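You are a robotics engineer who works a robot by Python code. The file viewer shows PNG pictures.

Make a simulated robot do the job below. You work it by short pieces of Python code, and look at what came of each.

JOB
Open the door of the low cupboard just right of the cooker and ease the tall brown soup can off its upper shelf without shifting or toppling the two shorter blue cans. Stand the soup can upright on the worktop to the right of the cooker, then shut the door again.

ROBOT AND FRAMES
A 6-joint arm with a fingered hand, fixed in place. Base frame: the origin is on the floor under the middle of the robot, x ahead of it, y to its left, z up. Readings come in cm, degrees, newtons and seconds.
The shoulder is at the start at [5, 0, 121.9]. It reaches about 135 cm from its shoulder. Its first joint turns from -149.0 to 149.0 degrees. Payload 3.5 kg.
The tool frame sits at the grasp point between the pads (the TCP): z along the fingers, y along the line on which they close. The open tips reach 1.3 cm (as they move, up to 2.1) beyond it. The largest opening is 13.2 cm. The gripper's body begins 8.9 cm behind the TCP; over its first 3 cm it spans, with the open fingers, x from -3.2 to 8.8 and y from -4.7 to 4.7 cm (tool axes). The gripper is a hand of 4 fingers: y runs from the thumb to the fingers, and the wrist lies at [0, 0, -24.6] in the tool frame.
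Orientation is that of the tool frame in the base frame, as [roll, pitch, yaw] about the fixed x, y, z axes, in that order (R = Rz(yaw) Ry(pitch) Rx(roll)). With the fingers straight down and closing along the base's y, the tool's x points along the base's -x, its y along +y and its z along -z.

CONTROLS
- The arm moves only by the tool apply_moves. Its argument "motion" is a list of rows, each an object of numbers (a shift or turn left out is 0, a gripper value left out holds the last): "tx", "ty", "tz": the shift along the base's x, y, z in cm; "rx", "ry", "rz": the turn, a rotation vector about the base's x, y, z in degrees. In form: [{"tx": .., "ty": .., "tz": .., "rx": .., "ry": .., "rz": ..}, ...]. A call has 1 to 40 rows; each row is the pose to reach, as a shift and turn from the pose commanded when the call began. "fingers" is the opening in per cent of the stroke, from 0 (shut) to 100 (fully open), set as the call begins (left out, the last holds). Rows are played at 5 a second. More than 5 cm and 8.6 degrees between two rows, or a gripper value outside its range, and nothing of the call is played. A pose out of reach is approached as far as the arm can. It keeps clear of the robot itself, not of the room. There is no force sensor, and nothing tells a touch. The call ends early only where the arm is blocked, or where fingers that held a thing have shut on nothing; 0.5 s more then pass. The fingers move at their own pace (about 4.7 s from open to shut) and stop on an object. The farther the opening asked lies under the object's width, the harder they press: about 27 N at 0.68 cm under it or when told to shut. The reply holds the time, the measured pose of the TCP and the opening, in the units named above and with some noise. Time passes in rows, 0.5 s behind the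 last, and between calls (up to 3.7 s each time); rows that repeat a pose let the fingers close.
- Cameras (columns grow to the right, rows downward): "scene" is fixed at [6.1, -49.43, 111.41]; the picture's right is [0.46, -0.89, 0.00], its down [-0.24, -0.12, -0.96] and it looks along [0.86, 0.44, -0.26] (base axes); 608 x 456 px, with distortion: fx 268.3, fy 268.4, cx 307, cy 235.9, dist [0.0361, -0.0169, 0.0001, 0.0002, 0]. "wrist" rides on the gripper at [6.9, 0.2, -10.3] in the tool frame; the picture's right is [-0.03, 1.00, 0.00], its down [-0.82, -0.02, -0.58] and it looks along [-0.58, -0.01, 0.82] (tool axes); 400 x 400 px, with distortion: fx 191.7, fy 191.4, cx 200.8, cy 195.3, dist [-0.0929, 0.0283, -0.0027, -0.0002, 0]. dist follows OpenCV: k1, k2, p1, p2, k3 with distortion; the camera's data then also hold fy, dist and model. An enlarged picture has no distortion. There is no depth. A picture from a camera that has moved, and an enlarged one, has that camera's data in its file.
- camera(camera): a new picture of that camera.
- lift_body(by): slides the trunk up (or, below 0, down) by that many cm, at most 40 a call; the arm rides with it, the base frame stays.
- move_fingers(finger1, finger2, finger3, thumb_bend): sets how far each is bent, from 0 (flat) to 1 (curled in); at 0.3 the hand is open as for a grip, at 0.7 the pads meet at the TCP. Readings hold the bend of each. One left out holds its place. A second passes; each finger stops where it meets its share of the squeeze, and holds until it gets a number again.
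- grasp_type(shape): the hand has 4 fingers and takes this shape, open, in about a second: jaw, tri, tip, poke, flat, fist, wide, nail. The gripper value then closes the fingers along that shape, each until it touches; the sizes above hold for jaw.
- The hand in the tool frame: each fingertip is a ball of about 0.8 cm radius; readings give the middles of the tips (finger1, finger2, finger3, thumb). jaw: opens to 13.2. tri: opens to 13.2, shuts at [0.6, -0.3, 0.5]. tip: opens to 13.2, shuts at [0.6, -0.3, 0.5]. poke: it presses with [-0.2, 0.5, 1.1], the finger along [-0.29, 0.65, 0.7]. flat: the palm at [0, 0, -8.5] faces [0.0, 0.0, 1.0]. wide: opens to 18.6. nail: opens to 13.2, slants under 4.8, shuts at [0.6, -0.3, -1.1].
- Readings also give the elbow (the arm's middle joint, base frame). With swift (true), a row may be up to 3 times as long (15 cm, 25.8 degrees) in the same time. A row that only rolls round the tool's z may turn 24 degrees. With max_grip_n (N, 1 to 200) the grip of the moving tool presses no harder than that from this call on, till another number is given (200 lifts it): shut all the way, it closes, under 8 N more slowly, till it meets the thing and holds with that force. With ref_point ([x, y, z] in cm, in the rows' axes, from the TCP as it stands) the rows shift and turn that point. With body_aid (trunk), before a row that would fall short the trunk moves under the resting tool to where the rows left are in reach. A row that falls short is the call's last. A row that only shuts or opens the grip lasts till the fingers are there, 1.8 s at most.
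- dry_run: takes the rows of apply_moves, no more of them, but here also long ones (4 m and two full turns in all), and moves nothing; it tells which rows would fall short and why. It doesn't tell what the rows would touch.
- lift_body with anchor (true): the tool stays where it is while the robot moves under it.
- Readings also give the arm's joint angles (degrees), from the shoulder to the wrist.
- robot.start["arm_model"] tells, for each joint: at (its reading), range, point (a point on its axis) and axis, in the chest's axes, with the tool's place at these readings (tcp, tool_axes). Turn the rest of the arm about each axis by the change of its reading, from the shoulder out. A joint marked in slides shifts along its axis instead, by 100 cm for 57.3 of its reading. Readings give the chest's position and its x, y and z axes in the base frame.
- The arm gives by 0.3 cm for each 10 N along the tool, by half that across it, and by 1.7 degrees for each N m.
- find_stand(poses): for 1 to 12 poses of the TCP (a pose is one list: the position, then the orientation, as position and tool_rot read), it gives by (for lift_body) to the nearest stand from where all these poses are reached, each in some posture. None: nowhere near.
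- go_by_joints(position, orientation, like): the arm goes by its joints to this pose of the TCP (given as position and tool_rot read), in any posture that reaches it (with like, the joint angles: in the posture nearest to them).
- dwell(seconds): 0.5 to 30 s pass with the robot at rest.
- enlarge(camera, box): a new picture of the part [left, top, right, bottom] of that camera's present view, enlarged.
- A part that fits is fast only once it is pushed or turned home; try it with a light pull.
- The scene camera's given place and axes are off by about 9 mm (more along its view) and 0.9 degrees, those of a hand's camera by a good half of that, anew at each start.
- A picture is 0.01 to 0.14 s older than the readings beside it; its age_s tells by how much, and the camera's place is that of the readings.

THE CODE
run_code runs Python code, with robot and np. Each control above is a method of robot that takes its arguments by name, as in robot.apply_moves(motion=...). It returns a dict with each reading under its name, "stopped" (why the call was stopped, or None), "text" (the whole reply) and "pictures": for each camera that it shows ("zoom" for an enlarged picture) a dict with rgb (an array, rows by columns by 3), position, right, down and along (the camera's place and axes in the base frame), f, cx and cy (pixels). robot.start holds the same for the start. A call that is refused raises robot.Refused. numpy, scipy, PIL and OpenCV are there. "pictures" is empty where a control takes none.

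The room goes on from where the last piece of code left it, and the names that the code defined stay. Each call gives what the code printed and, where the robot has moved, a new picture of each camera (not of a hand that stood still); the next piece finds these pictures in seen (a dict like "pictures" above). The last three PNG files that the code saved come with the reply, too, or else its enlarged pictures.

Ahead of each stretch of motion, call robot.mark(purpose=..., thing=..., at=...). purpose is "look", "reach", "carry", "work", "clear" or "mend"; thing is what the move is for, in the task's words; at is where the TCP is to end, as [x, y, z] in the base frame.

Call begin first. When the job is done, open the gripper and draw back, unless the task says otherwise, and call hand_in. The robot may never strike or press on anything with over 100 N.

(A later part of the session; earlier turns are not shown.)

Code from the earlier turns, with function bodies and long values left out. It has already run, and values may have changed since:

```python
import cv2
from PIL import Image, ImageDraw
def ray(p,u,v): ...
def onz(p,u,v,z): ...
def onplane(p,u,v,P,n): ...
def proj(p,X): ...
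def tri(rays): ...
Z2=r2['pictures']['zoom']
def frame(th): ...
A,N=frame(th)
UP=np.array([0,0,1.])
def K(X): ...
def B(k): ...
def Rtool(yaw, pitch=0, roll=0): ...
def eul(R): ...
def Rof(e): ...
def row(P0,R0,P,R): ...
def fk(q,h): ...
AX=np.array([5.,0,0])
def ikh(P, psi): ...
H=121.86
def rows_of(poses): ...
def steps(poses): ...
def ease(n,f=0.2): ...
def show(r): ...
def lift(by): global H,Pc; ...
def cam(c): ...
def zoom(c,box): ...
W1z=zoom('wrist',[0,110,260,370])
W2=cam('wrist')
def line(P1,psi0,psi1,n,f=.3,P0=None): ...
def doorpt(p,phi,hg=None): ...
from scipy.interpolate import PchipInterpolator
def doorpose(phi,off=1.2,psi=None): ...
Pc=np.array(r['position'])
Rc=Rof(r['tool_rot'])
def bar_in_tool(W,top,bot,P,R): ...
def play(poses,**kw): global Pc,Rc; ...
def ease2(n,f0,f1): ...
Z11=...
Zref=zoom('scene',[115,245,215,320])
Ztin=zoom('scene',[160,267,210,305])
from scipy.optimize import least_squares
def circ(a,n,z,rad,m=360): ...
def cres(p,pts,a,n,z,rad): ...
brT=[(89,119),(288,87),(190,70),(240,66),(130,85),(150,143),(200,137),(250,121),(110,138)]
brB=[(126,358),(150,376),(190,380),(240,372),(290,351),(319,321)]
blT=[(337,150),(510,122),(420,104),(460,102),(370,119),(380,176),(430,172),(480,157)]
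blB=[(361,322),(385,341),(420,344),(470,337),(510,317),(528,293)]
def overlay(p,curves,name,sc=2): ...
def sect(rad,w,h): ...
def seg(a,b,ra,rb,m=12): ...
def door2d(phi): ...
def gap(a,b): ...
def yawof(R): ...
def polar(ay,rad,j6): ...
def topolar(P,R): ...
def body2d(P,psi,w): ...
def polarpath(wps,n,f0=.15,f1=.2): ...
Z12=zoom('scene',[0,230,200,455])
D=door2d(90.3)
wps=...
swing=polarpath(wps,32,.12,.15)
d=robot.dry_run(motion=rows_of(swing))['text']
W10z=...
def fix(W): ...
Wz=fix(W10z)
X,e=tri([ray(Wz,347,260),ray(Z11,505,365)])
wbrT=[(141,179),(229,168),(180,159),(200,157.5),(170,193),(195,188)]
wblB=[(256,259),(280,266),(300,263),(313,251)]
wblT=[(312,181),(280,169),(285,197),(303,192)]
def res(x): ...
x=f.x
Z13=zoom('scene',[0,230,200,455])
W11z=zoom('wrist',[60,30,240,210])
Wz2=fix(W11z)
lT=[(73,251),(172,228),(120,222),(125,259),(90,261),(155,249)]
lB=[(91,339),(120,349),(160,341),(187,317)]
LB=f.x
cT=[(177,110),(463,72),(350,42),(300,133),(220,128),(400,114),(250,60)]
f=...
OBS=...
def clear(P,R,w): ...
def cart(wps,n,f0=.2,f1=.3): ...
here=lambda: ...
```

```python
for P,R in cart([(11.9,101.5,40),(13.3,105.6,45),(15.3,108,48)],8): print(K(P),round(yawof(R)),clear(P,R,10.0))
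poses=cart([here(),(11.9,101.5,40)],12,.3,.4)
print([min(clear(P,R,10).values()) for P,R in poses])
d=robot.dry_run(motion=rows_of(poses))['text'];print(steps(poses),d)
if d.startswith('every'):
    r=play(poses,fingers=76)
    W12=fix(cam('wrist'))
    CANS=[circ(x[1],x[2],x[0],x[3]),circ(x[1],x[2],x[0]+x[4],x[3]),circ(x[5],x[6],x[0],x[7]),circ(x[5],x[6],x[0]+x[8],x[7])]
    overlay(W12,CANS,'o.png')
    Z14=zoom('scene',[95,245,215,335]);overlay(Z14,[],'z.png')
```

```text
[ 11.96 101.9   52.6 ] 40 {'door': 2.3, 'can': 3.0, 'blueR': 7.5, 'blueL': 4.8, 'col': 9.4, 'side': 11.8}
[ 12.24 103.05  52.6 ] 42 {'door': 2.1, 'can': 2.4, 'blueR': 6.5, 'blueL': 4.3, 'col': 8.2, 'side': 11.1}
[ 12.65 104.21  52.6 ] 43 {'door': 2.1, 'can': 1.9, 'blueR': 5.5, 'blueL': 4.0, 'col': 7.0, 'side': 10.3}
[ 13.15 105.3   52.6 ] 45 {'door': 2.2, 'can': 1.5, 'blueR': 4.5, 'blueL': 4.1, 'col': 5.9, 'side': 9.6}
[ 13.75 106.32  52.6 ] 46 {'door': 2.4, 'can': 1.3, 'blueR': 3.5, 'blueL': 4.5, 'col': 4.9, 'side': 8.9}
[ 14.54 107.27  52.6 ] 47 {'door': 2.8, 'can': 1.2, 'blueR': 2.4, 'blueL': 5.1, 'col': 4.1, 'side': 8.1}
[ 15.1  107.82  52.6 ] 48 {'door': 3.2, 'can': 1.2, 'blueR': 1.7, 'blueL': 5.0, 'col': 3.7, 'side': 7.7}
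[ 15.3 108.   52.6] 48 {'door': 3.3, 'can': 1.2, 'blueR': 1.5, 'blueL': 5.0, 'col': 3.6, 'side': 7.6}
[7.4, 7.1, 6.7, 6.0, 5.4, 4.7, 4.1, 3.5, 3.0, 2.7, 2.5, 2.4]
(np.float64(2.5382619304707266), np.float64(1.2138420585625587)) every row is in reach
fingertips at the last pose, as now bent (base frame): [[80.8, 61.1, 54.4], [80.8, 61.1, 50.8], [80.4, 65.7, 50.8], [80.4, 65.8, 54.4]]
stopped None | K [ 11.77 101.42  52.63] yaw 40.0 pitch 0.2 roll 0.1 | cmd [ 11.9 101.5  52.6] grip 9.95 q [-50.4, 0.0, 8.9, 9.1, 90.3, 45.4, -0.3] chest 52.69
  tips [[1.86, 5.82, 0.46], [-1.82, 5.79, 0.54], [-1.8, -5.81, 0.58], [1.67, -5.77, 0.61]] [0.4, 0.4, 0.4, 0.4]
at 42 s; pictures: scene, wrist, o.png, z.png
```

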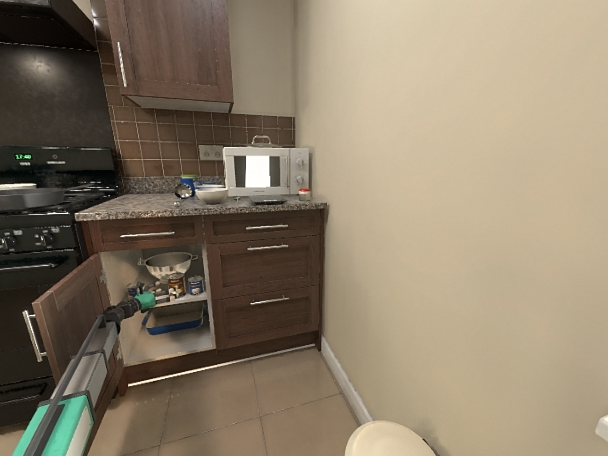

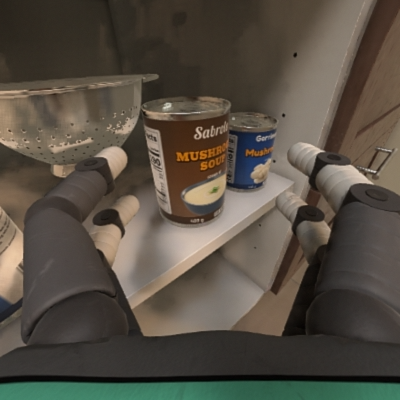

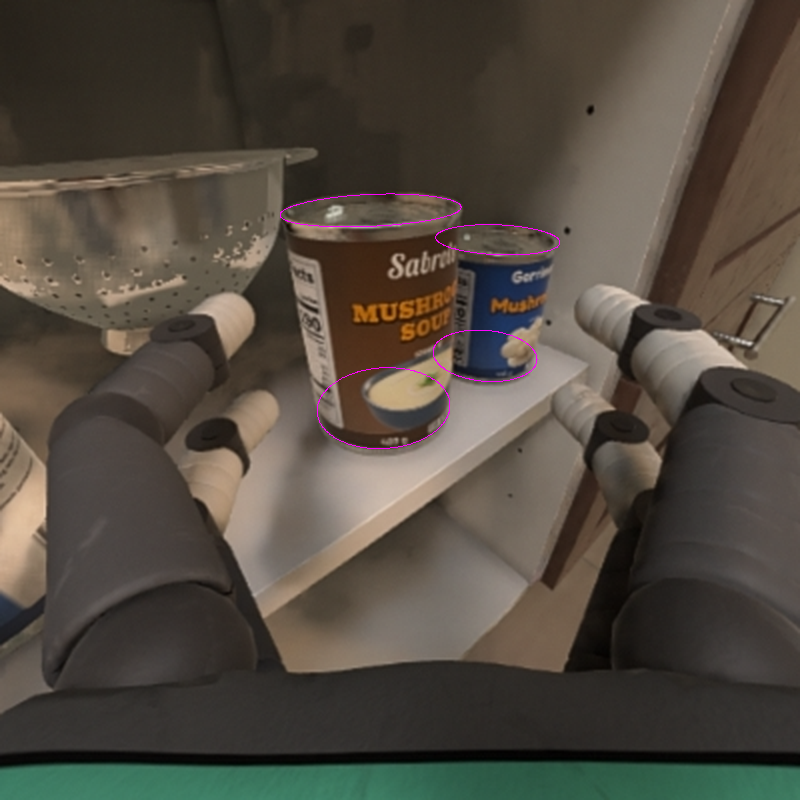

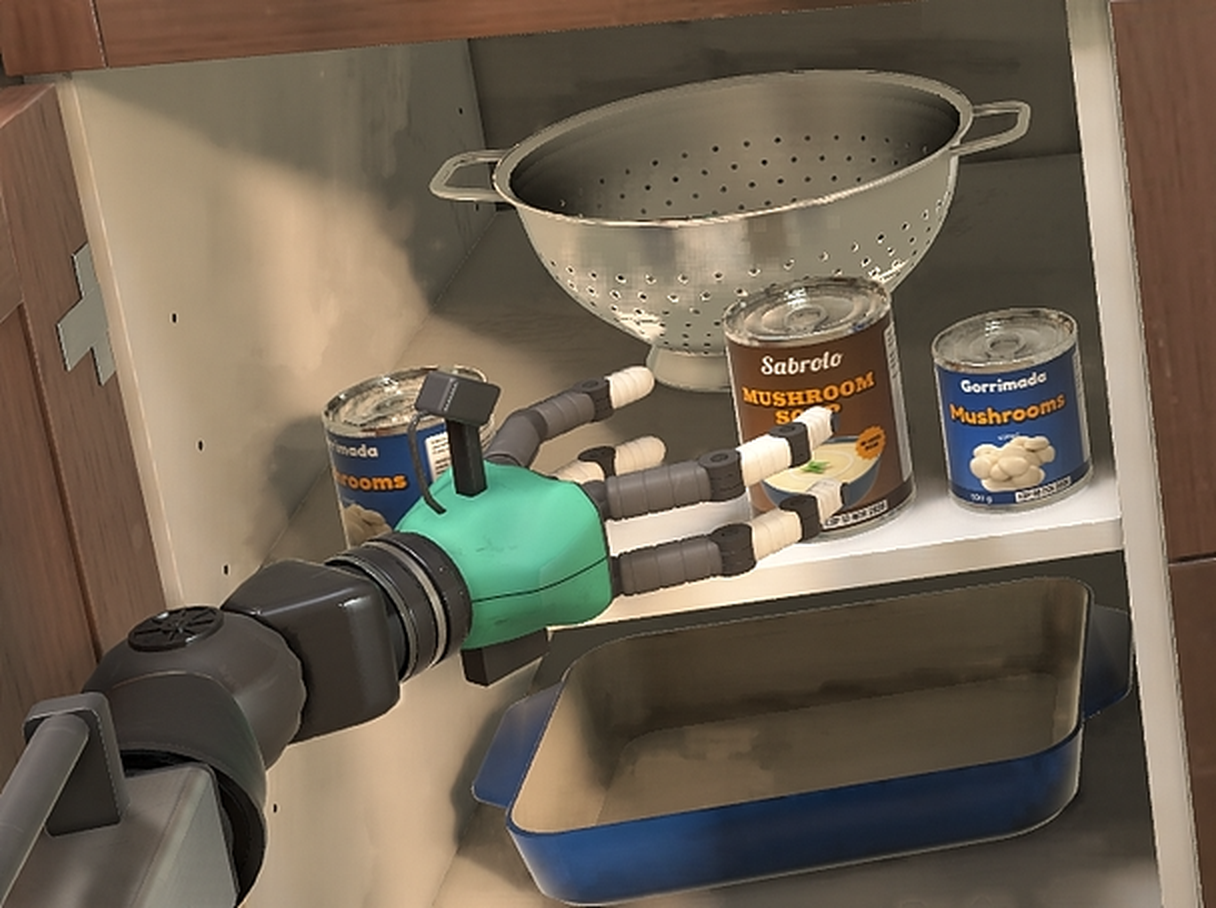

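```python
for uv in [(486,686),(549,655),(465,680)]:
    print('under',[Rc.T@(onplane(Z14,uv[0]/2,uv[1]/2,Pc+y*Rc[:,1],Rc[:,1])-Pc) for y in (0,1.5,3)])
poses=cart([here(),(13.4,105.6,45),(15.4,108.05,48)],9,.3,.5)
d=robot.dry_run(motion=rows_of(poses))['text'];print(steps(poses),d)
if d.startswith('every'):
    r=play(poses)
    W13=fix(cam('wrist'));overlay(W13,CANS,'o.png')
    Z15=zoom('scene',[115,245,215,320]);overlay(Z15,[],'z.png')
```

```text
under [array([ -5.04,   0.  , -12.99]), array([ -4.14,   1.5 , -13.99]), array([ -3.23,   3.  , -15.  ])]
under [array([-5.2 ,  0.  , -9.97]), array([ -4.29,   1.5 , -11.01]), array([ -3.38,   3.  , -12.05])]
under [array([ -4.27,  -0.  , -13.85]), array([ -3.38,   1.5 , -14.84]), array([ -2.49,   3.  , -15.82])]
(np.float64(1.3676940073024024), np.float64(1.5250168537454802)) every row is in reach
fingertips at the last pose, as now bent (base frame): [[87.4, 59.7, 54.4], [87.4, 59.7, 50.8], [88.2, 71.3, 50.8], [88.2, 71.3, 54.4]]
stopped None | K [ 15.38 107.93  52.54] yaw 47.7 pitch 0.2 roll 0.0 | cmd [ 15.4  108.05  52.6 ] grip 9.95 q [-49.2, 0.0, 11.4, 11.6, 90.4, 52.1, -0.3] chest 52.69
  tips [[1.86, 5.82, 0.46], [-1.82, 5.79, 0.54], [-1.8, -5.81, 0.58], [1.67, -5.77, 0.61]] [0.4, 0.4, 0.4, 0.4]
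at 44 s; pictures: scene, wrist, o.png, z.png
```

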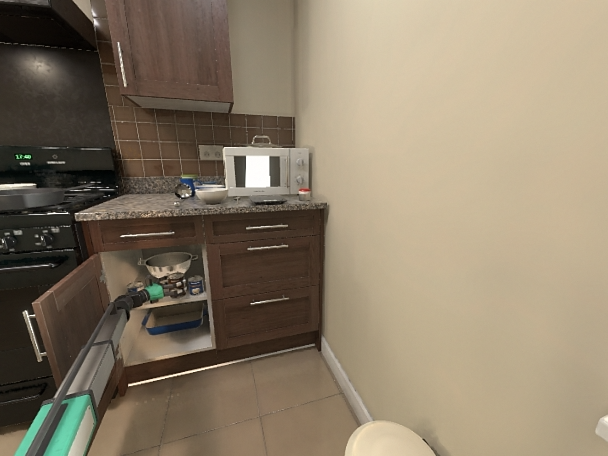

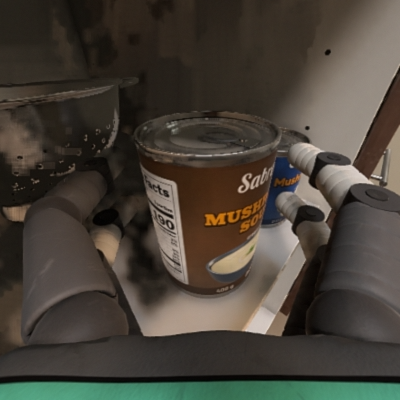

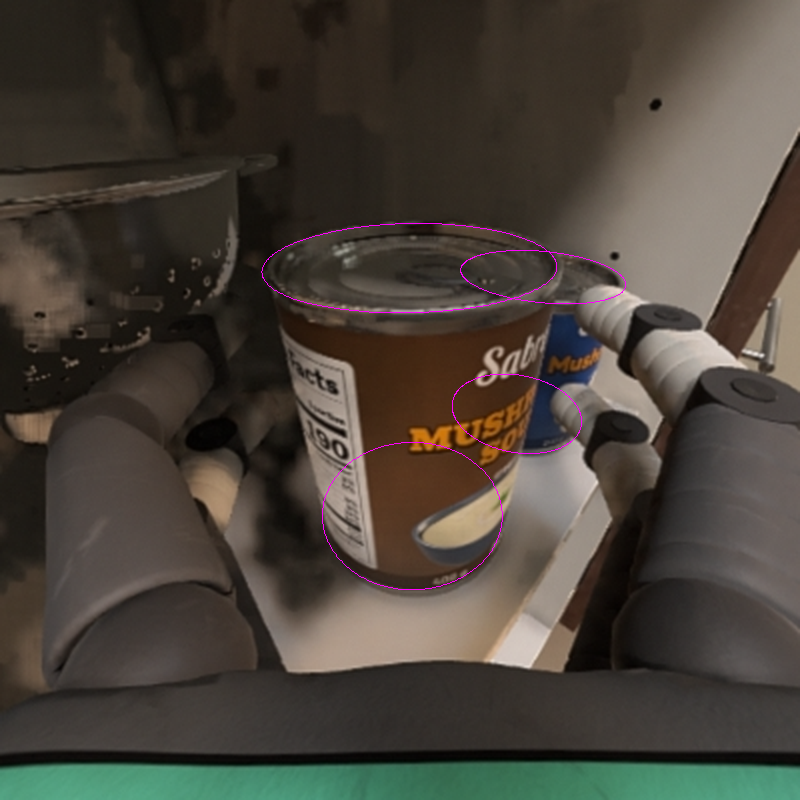

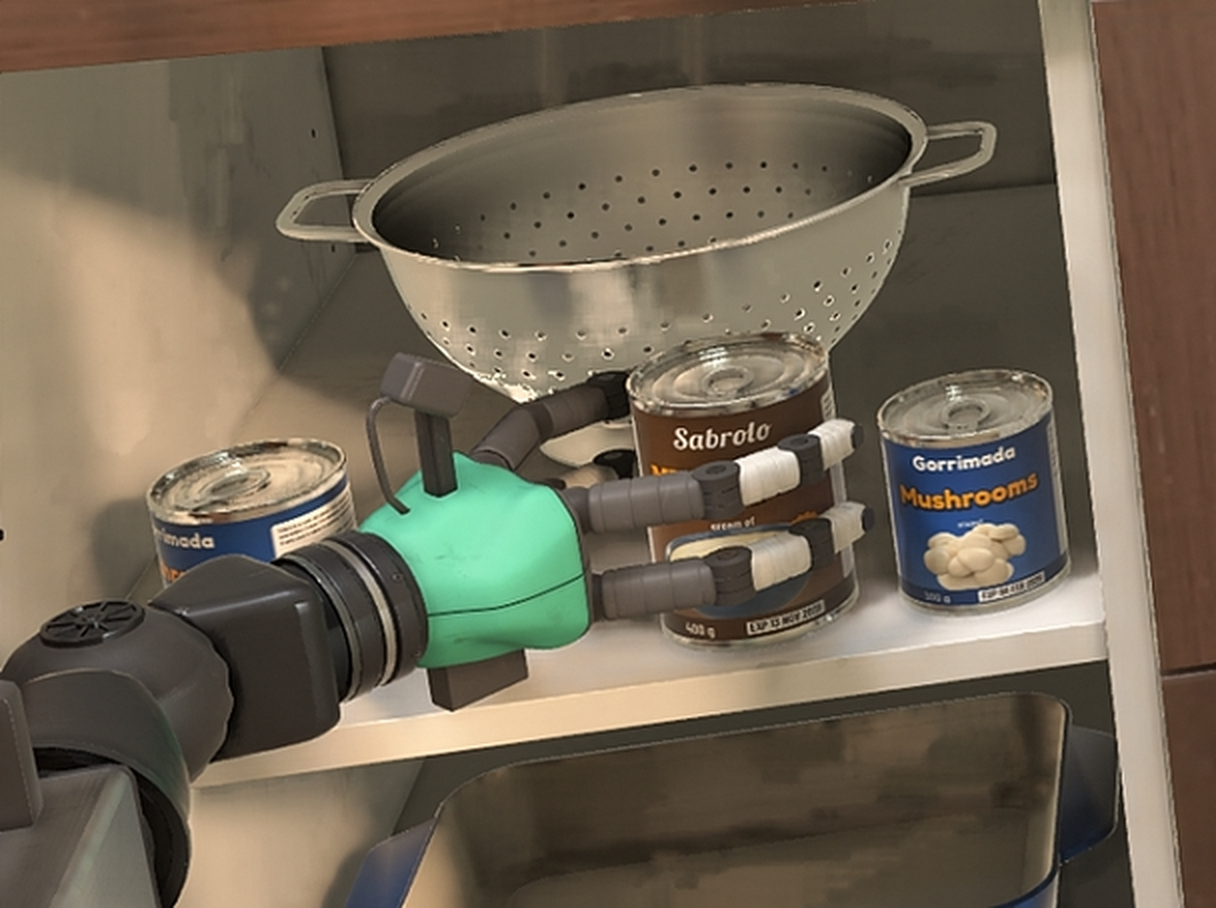

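```python
r=play([(Pc,Rc)],fingers=0)
W14=fix(cam('wrist'));rgrip=r;HG_GRIP=H
if 6.5<r['grip_width']<8.2:
    robot.mark(purpose='carry',thing='tall brown soup can',at=[float(v) for v in B([5,111,98.4])])
    r=lift(2.0)
    W15=fix(cam('wrist'))
overlay(W14,CANS,'o.png')
Z16=zoom('scene',[115,245,215,320]);overlay(Z16,[],'z.png')
```

```text
stopped None | K [ 15.41 108.16  52.56] yaw 48.0 pitch 0.3 roll 0.1 | cmd [ 15.4  108.05  52.6 ] grip 6.6 q [-49.1, 0.0, 11.4, 11.6, 90.3, 52.1, -0.3] chest 52.69
  tips [[1.84, 4.15, 0.53], [-1.82, 4.07, 0.52], [-1.75, -4.19, 0.5], [1.86, -4.14, 0.52]] [0.5, 0.5, 0.5, 0.49]
stopped None | K [ 15.35 108.01  54.53] yaw 47.9 pitch 0.1 roll 0.1 | cmd [ 15.4  108.05  54.6 ] grip 6.6 q [-49.2, 0.0, 11.4, 11.6, 90.0, 52.1, -0.1] chest 54.67
  tips [[1.84, 4.15, 0.53], [-1.82, 4.07, 0.52], [-1.75, -4.19, 0.5], [1.86, -4.14, 0.52]] [0.5, 0.5, 0.5, 0.49]
at 47 s; pictures: scene, wrist, o.png, z.png
```

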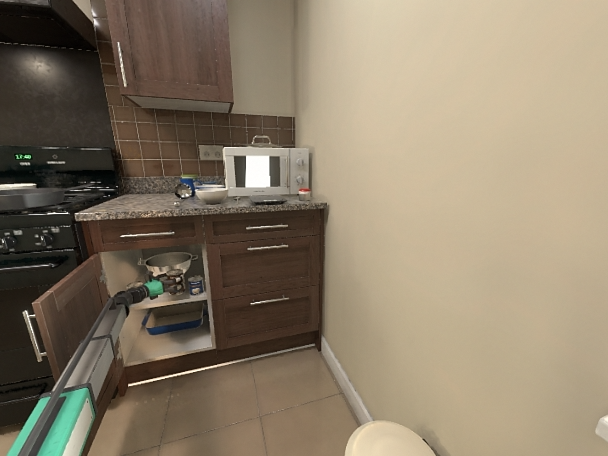

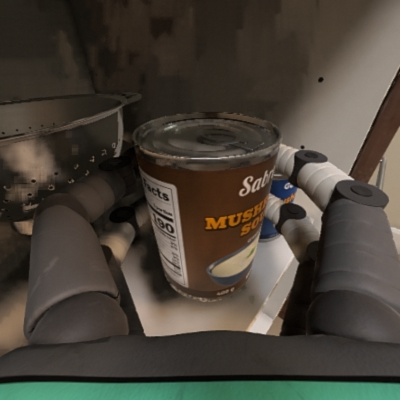

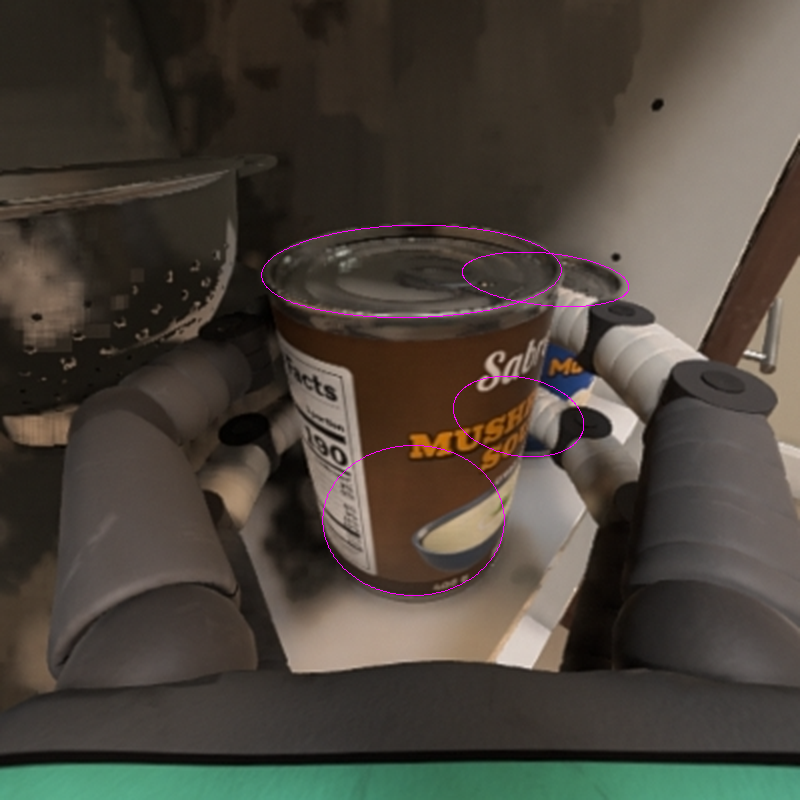

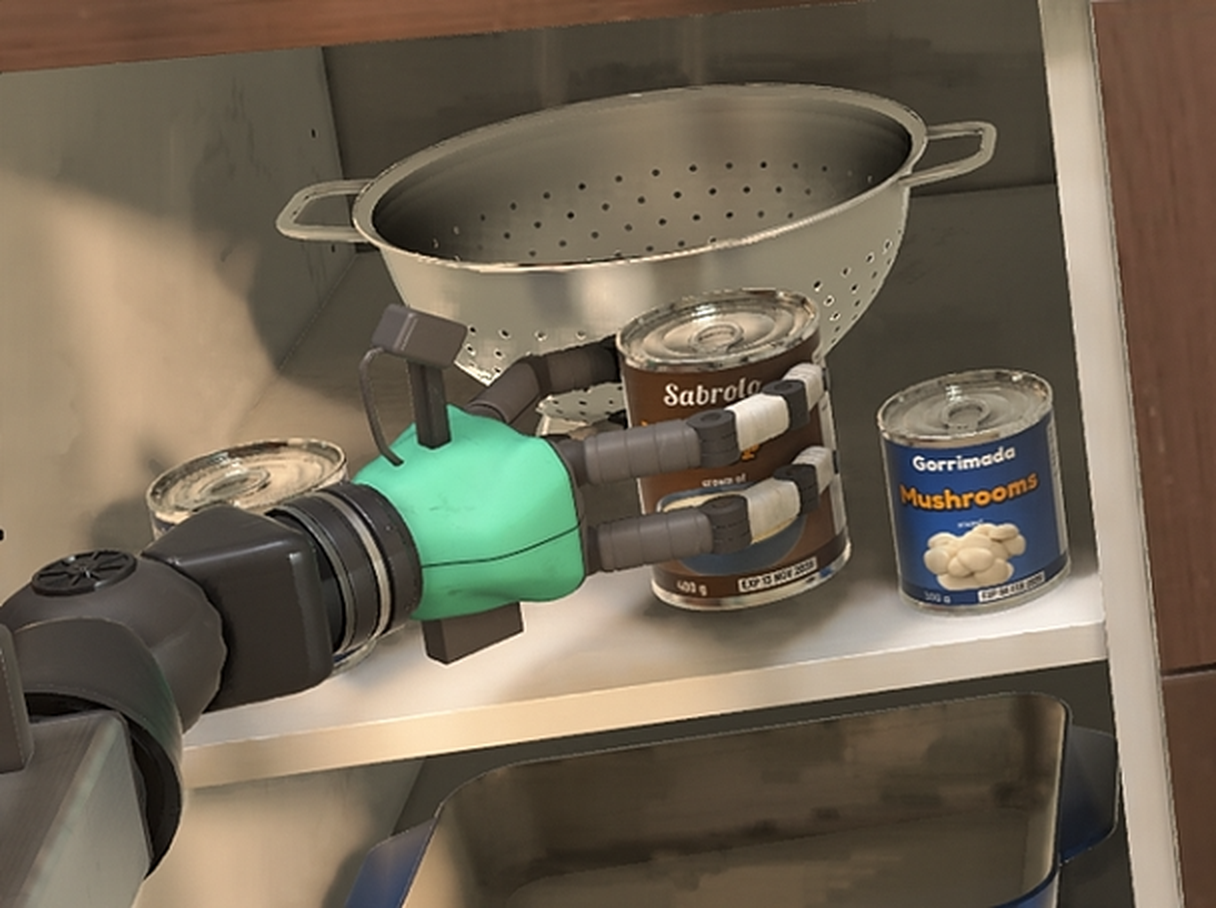

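```python
poses=cart([here(),(14.2,102,44),(12,93,33),(10,85,20)],16,.35,.35)
print([min(v for k,v in clear(P,R,7).items() if k!='can') for P,R in poses])
d=robot.dry_run(motion=rows_of(poses))['text'];print(steps(poses),d)
if d.startswith('every'):
    r=play(poses)
def edge2d(obs):
    M=[];bb=[]
    for p,uv in obs:
        o,d=ray(p,*uv);o=K(o)[1:];d=K(d)[1:];d/=np.linalg.norm(d);nn=np.array([-d[1],d[0]]);M.append(nn);bb.append(nn@o)
    return np.linalg.lstsq(np.array(M),np.array(bb),rcond=None)[0]
print('top edge',edge2d([(fix(W2),(200,28.3)),(Z2,(450,262))]),'low edge',edge2d([(fix(W2),(200,64)),(Z2,(450,285))]))
for z in (91.3,91.8,92.3):
    print(z,'corner',K(onz(fix(W1z),31,257,z)),K(onz(Z2,59,280,z)))
X,e=tri([ray(fix(W1z),31,257),ray(Z2,59,280)]);print(K(X),e)
X,e=tri([ray(fix(W1z),275,221),ray(Z2,439,248)]);print('ladle end',K(X),e)
overlay(Z2,[np.array([B([-14.3,95.8,91.75]),B([40,95.8,91.75])]),circ(4,110,91.75,3.8)],'o.png')
overlay(fix(W2),[np.array([B([a_,95.8,91.75]) for a_ in np.linspace(5,50,30)]),np.array([B([a_,95.8,88.9]) for a_ in np.linspace(5,50,30)])],'o2.png',3)
overlay(fix(W1z),[np.array([B([-14.3,95.8,91.75]),B([40,95.8,91.75])]),circ(4,110,91.75,3.8)],'o3.png')
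```

```text
[1.7, 2.1, 2.8, 3.3, 3.4, 3.5, 3.8, 4.1, 4.6, 5.2, 5.9, 6.6, 7.2, 7.6, 7.9, 8.0]
(np.float64(2.2713827063425334), np.float64(3.2953561035853935)) every row is in reach
fingertips at the last pose, as now bent (base frame): [[69.4, 49.5, 56.4], [69.4, 49.5, 52.8], [65.9, 57.1, 52.8], [65.9, 57.1, 56.4]]
stopped None | K [10.06 85.18 54.71] yaw 20.3 pitch -0.1 roll 0.1 | cmd [10.  85.  54.6] grip 6.6 q [-46.9, 0.0, 2.9, 3.1, 89.6, 22.1, 0.2] chest 54.66
  tips [[1.84, 4.15, 0.53], [-1.82, 4.07, 0.52], [-1.75, -4.19, 0.5], [1.86, -4.14, 0.52]] [0.5, 0.5, 0.5, 0.49]
top edge [95.53 91.75] low edge [97.96 88.68]
91.3 corner [-14.52  95.36  91.3 ] [-15.6   98.83  91.3 ]
91.8 corner [-13.98  95.03  91.8 ] [-14.24  95.61  91.8 ]
92.3 corner [-13.44  94.71  92.3 ] [-12.88  92.39  92.3 ]
[-13.95  94.99  91.87] [0.03593644745797158, 0.03593644745797053]
ladle end [21.3  97.85 93.06] [0.057345955521053364, 0.05734595552102525]
at 50 s; pictures: scene, wrist, o.png, o2.png, o3.png
```

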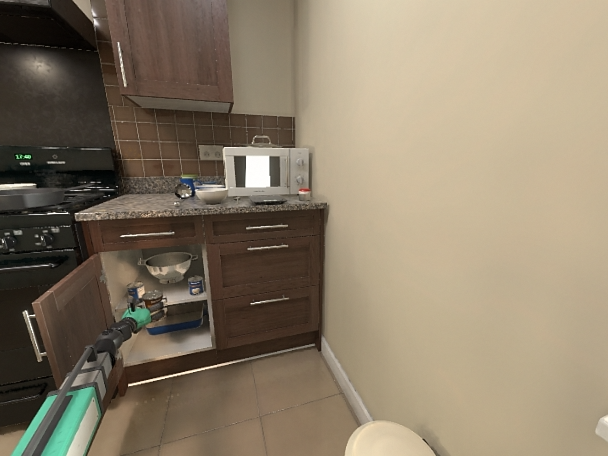

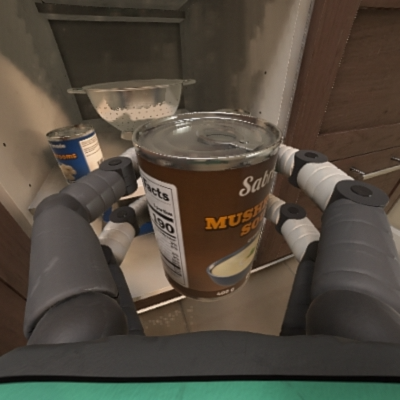

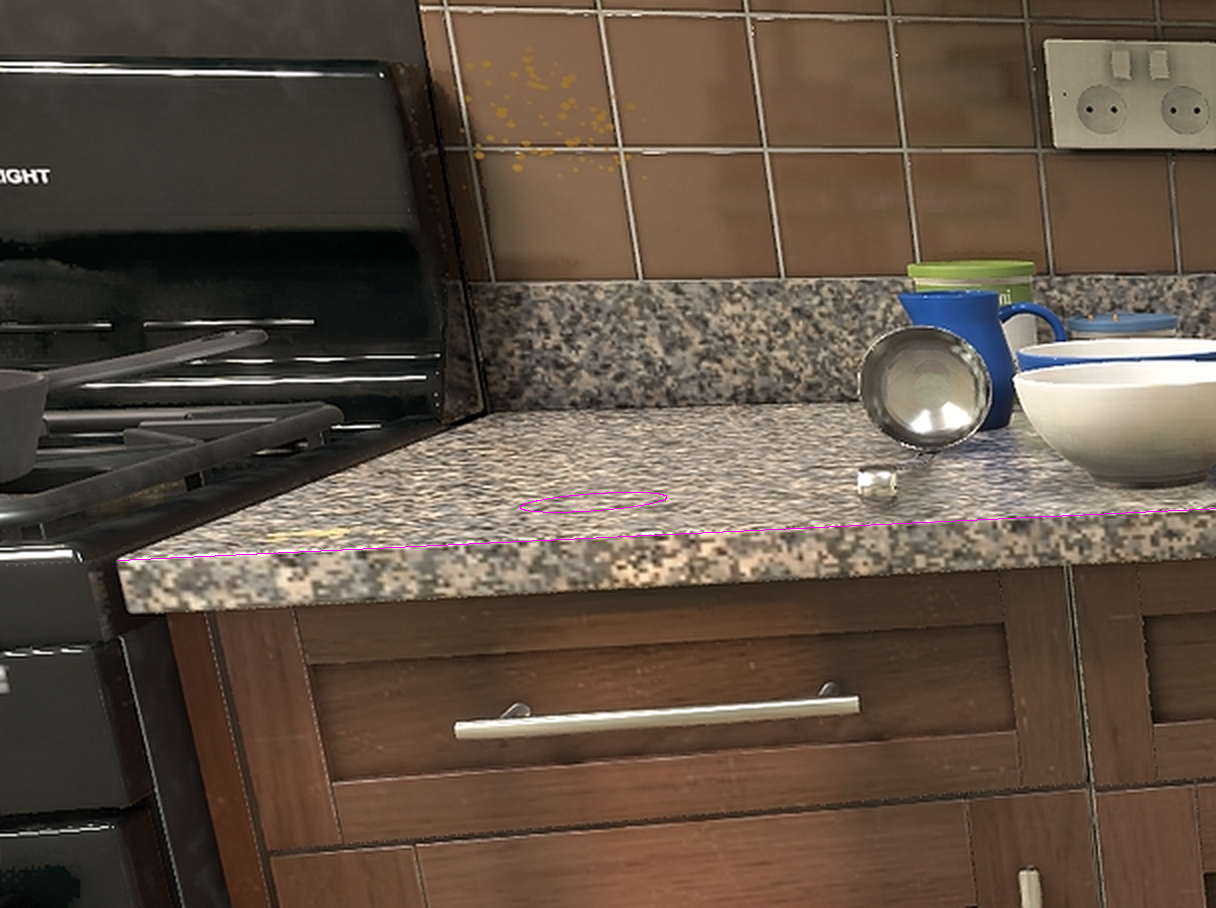

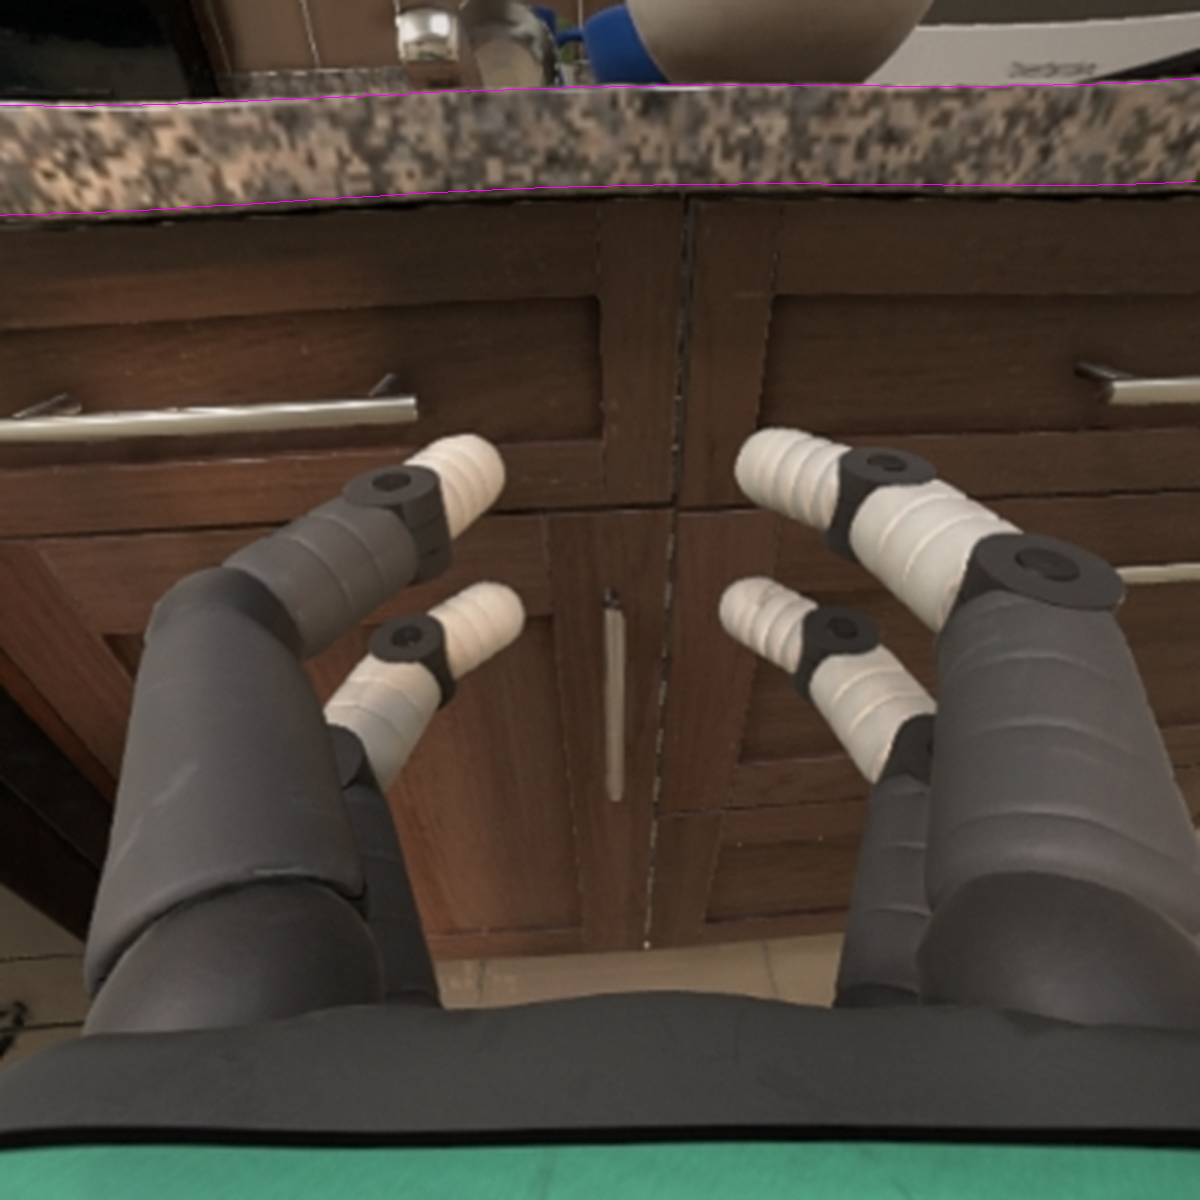

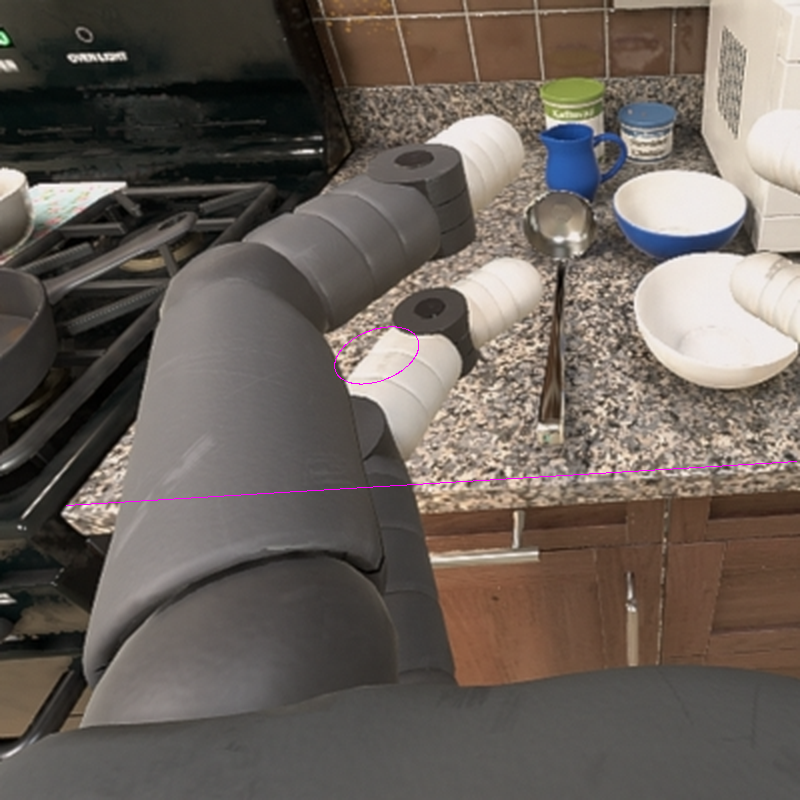

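```python
robot.mark(purpose='carry',thing='tall brown soup can',at=[float(v) for v in B([4,110,98.5])])
r=lift(40)
if r['stopped'] is None: r=lift(101.5-H)
poses=cart([here(),(4,110,12)],14,.35,.4)
d=robot.dry_run(motion=rows_of(poses))['text'];print(steps(poses),d)
W16=cam('wrist');dif=np.abs(W16['rgb'][170:280,160:250].astype(float)-W15['rgb'][170:280,160:250]).mean();print('can picture change',dif)
if r['stopped'] is None and d.startswith('every') and r['grip_width']>6.3:
    r=play(poses)
Z17=zoom('scene',[95,165,175,225]);overlay(Z17,[circ(4,110,91.8,3.75),circ(4,110,H-6.7,3.75)],'o.png')
```

```text
stopped None | K [10.16 85.   94.72] yaw 20.2 pitch -0.0 roll 0.2 | cmd [10.  85.  94.6] grip 6.6 q [-46.9, 0.0, 2.9, 3.1, 89.9, 22.1, -0.1] chest 94.6
  tips [[1.84, 4.15, 0.53], [-1.82, 4.07, 0.52], [-1.75, -4.19, 0.5], [1.86, -4.14, 0.52]] [0.5, 0.5, 0.5, 0.49]
stopped None | K [ 10.13  84.97 101.52] yaw 20.1 pitch -0.1 roll 0.1 | cmd [ 10.   85.  101.5] grip 6.6 q [-46.9, 0.0, 2.9, 3.1, 89.6, 22.2, 0.2] chest 101.5
  tips [[1.84, 4.15, 0.53], [-1.82, 4.07, 0.52], [-1.75, -4.19, 0.5], [1.86, -4.14, 0.52]] [0.5, 0.5, 0.5, 0.49]
(np.float64(2.933145734467715), np.float64(0.9126891734575114)) every row is in reach
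fingertips at the last pose, as now bent (base frame): [[83.3, 71.8, 103.3], [83.3, 71.8, 99.7], [78.8, 78.7, 99.7], [78.8, 78.7, 103.3]]
can picture change 17.7393265993266
stopped None | K [  4.19 110.11 101.48] yaw 12.3 pitch 0.2 roll -0.1 | cmd [  4.  110.  101.5] grip 6.6 q [-48.3, 0.0, 9.8, 10.0, 90.5, 15.5, -0.4] chest 101.68
  tips [[1.84, 4.15, 0.53], [-1.82, 4.07, 0.52], [-1.75, -4.19, 0.5], [1.86, -4.14, 0.52]] [0.5, 0.5, 0.5, 0.49]
at 60 s; pictures: scene, wrist, o.png
```

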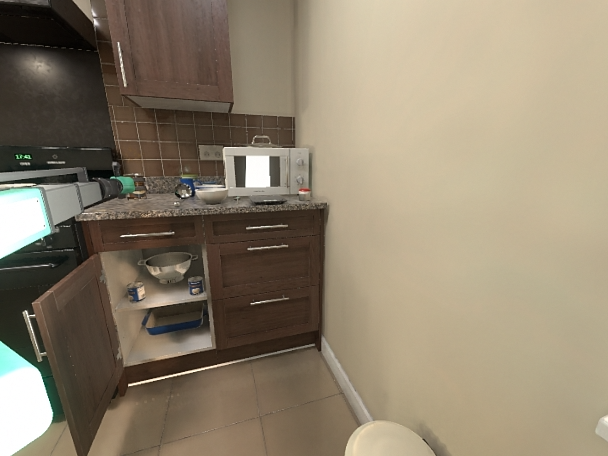

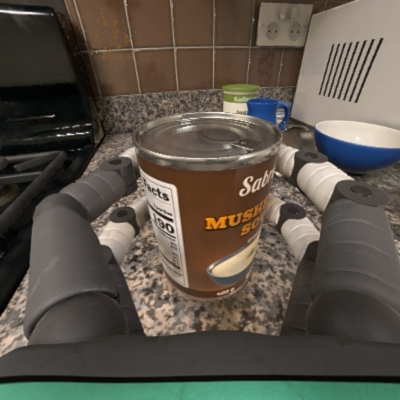

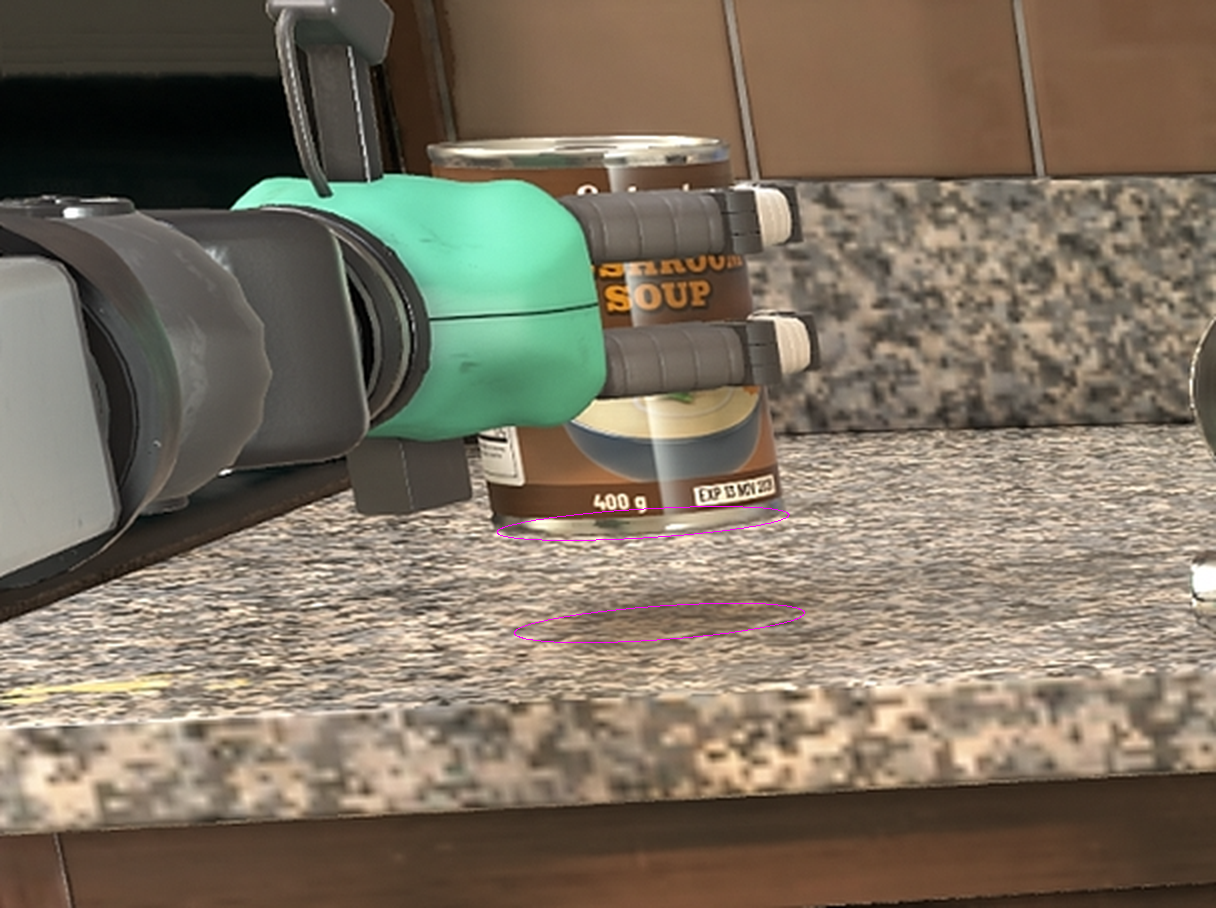

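```python
W17=seen['wrist']
r=lift(-3.05)
W18=cam('wrist')
Z18=zoom('scene',[95,165,175,225]);overlay(Z18,[circ(4,110,91.8,3.75)],'o.png')
# worktop height from parallax of its speckle between the two wrist pictures
def ortho(W,z):
    aa,nn=np.meshgrid(np.arange(-0.5,6.0,.05),np.arange(103.6,105.6,.05))
    X=np.outer(aa.ravel(),A)+np.outer(nn.ravel(),N)+z*UP;uv=proj(fix(W),X).astype(np.float32)
    return cv2.remap(cv2.cvtColor(W['rgb'],cv2.COLOR_RGB2GRAY),uv[:,0].reshape(aa.shape),uv[:,1].reshape(aa.shape),cv2.INTER_LINEAR).astype(float)
for z in np.arange(91,92.7,.2): print(round(z,1),round(np.corrcoef(ortho(W17,z).ravel(),ortho(W18,z).ravel())[0,1],2),end='; ')
g=lambda W:cv2.cvtColor(W['rgb'],cv2.COLOR_RGB2GRAY)[170:285,165:250].astype(np.float32)
print(cv2.phaseCorrelate(g(W17),g(W18)))
```

```text
stopped None | K [  4.05 109.99  98.66] yaw 12.1 pitch 0.1 roll 0.1 | cmd [  4.   110.    98.45] grip 6.6 q [-48.2, 0.0, 9.8, 10.0, 90.5, 15.4, -0.6] chest 98.67
  tips [[1.84, 4.15, 0.53], [-1.82, 4.07, 0.52], [-1.75, -4.19, 0.5], [1.92, -4.22, 0.5]] [0.5, 0.5, 0.5, 0.49]
91.0 0.06; 91.2 0.14; 91.4 0.2; 91.6 0.24; 91.8 0.28; 92.0 0.31; 92.2 0.33; 92.4 0.34; 92.6 0.34; ((-0.012007352254094883, -0.7685999123069323), 0.9087016857994927)
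at 61 s; pictures: scene, wrist, o.png
```

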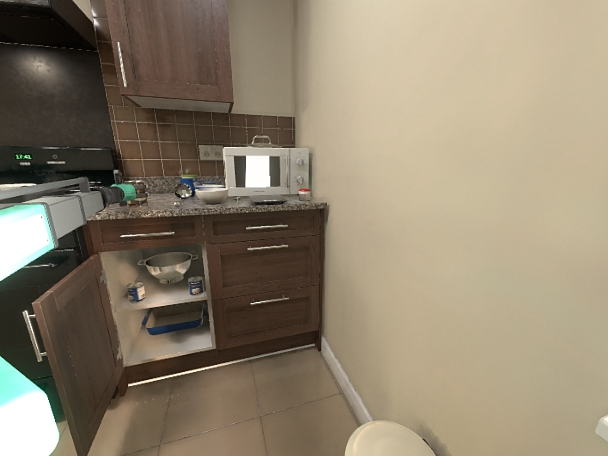

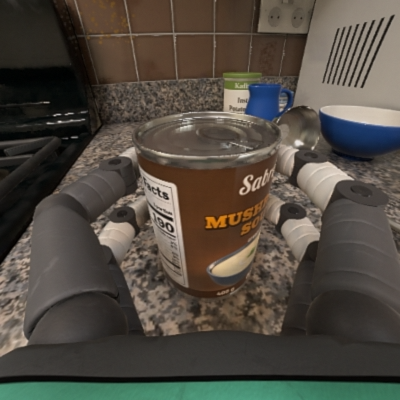

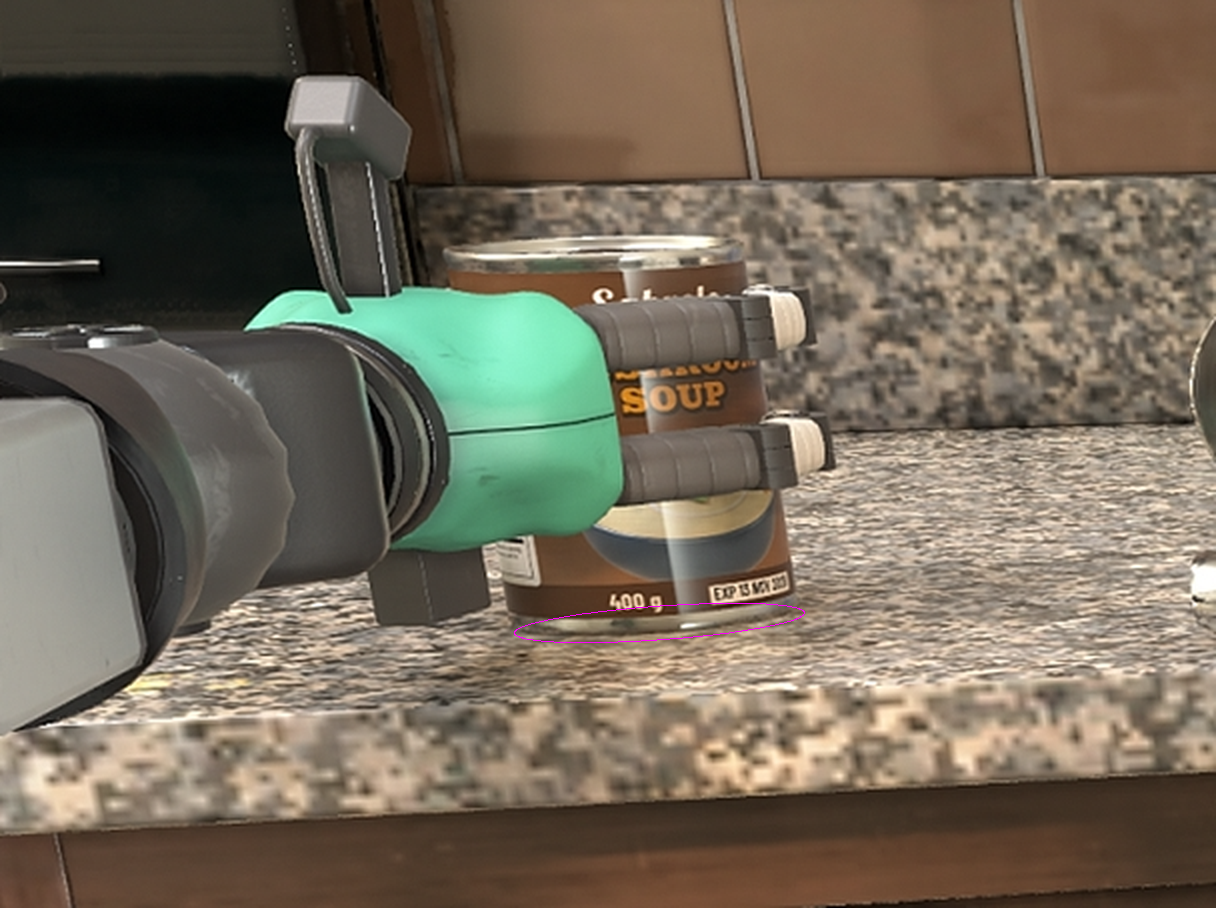

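```python
back=Pc-12*Rc[:,2]
robot.mark(purpose='clear',thing='tall brown soup can',at=[float(v) for v in back])
r=play([(Pc,Rc)],fingers=76)
if r['grip_width']>9:
    r=play(line(back,12,12,7,.4))
Z19=zoom('scene',[95,165,175,225]);Z20=zoom('scene',[0,230,200,455])
pre=doorpose(90.3,off=-5,psi=63.5);print(K(pre[0]),topolar(*pre),{k:round(gap(v,D),1) for k,v in body2d(pre[0],63.5,2.8).items()})
t0=topolar(Pc,Rc);t1=topolar(*pre)
swing=polarpath([t0,(t0+t1)/2,t1],16,.3,.3);print(steps(swing),robot.dry_run(motion=rows_of(swing))['text']);print(np.array([K(p[0]) for p in swing]))
```

```text
stopped None | K [  4.09 109.99  98.48] yaw 12.2 pitch 0.1 roll -0.0 | cmd [  4.   110.    98.45] grip 9.89 q [-48.3, 0.0, 9.8, 10.0, 90.8, 15.5, -0.6] chest 98.66
  tips [[1.83, 5.84, 0.55], [-1.82, 5.75, 0.56], [-1.8, -5.8, 0.45], [1.78, -5.73, 0.47]] [0.4, 0.4, 0.39, 0.41]
stopped None | K [ 1.58 98.26 98.57] yaw 12.2 pitch 0.3 roll -0.1 | cmd [ 1.51 98.26 98.45] grip 9.89 q [-50.8, 0.0, 6.5, 6.7, 90.7, 18.0, -0.5] chest 98.66
  tips [[1.83, 5.84, 0.55], [-1.82, 5.75, 0.56], [-1.8, -5.8, 0.45], [1.78, -5.73, 0.47]] [0.4, 0.4, 0.39, 0.41]
[-20.08  57.66  98.45] [-46.63  62.81 110.13] {'R': 3.5, 'L': 3.5, 'palm': 12.9, 'wrist': 25.2, 'arm': 23.4}
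(np.float64(4.345952289016224), np.float64(5.256070099073093)) every row is in reach
fingertips at the last pose, as now bent (base frame): [[25.3, 49.3, 100.3], [25.3, 49.3, 96.7], [28.9, 60.3, 96.7], [29.0, 60.3, 100.3]]
[[  1.16  98.04  98.45]
 [  0.16  97.33  98.45]
 [ -1.46  96.    98.45]
 [ -3.61  93.89  98.45]
 [ -6.14  90.82  98.45]
 [ -8.56  87.24  98.45]
 [-10.69  83.49  98.45]
 [-12.58  79.64  98.45]
 [-14.29  75.65  98.45]
 [-15.84  71.59  98.45]
 [-17.22  67.55  98.45]
 [-18.37  63.85  98.45]
 [-19.17  61.06  98.45]
 [-19.69  59.14  98.45]
 [-19.98  58.02  98.45]
 [-20.08  57.66  98.45]]
at 64 s; pictures: scene, wrist, 105_zoom.png, 106_zoom.png
```

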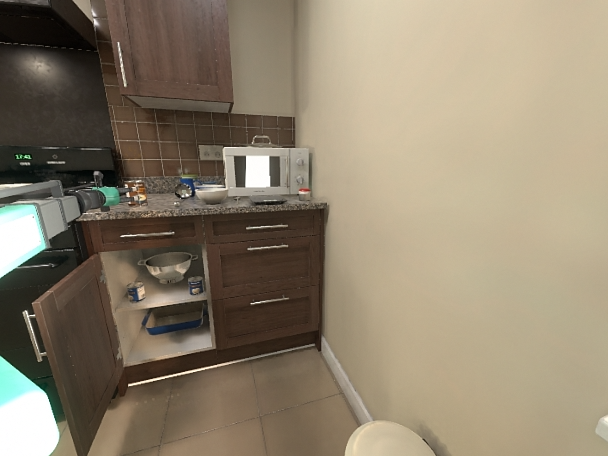

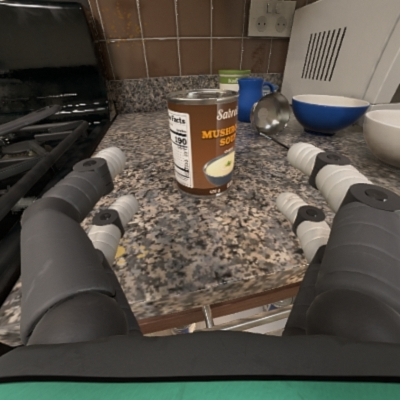

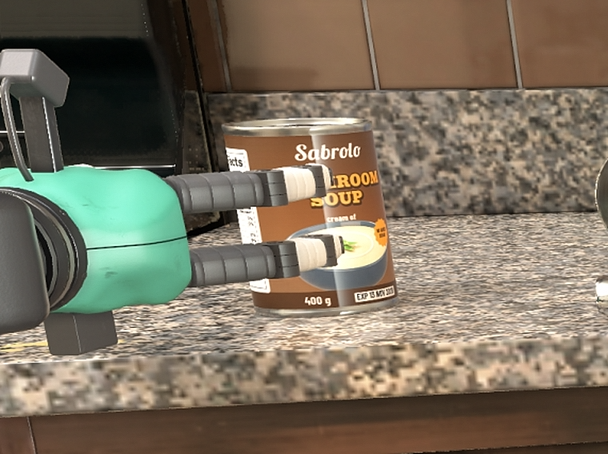

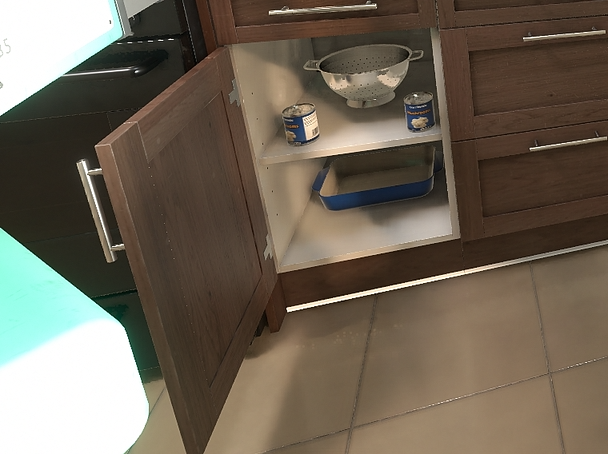

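```python
Z21=zoom('scene',[115,245,215,320])
gz=lambda Z,b:cv2.cvtColor(Z['rgb'],cv2.COLOR_RGB2GRAY)[b[1]:b[3],b[0]:b[2]].astype(np.float32)
for nm,b in (('blueL',(66,212,194,356)),('blueR',(436,180,544,316)),('colander',(140,40,500,160))): print(nm,cv2.phaseCorrelate(gz(Zref,b),gz(Z21,b)))
print('door',cv2.phaseCorrelate(gz(Z12,(120,60,240,300)),gz(Z20,(120,60,240,300))))
for uv in [(123,325),(148,410),(0,230)]:
    o,d=ray(Z20,*uv);t=((AX-o)[:2]@d[:2])/(d[:2]@d[:2]);X=o+t*d;print(uv,'closest to the column',X,np.linalg.norm((X-AX)[:2]))
```

```text
blueL ((-0.007503268631552373, 0.03742287971476799), 0.982362199264268)
blueR ((0.07770144686802638, 0.004272228233659803), 0.8506981795462071)
colander ((0.01591526618759076, -0.025770199111789793), 0.9748015658943742)
door ((0.007197119095124549, 0.12127491518940303), 0.9627591149012248)
(123, 325) closest to the column [17.09 -2.85 80.18] 12.426042890923812
(148, 410) closest to the column [17.03 -2.82 72.52] 12.35826513769845
(0, 230) closest to the column [13.64 -1.36 89.73] 8.750056377489155
at 64 s; pictures: 109_zoom.png
```

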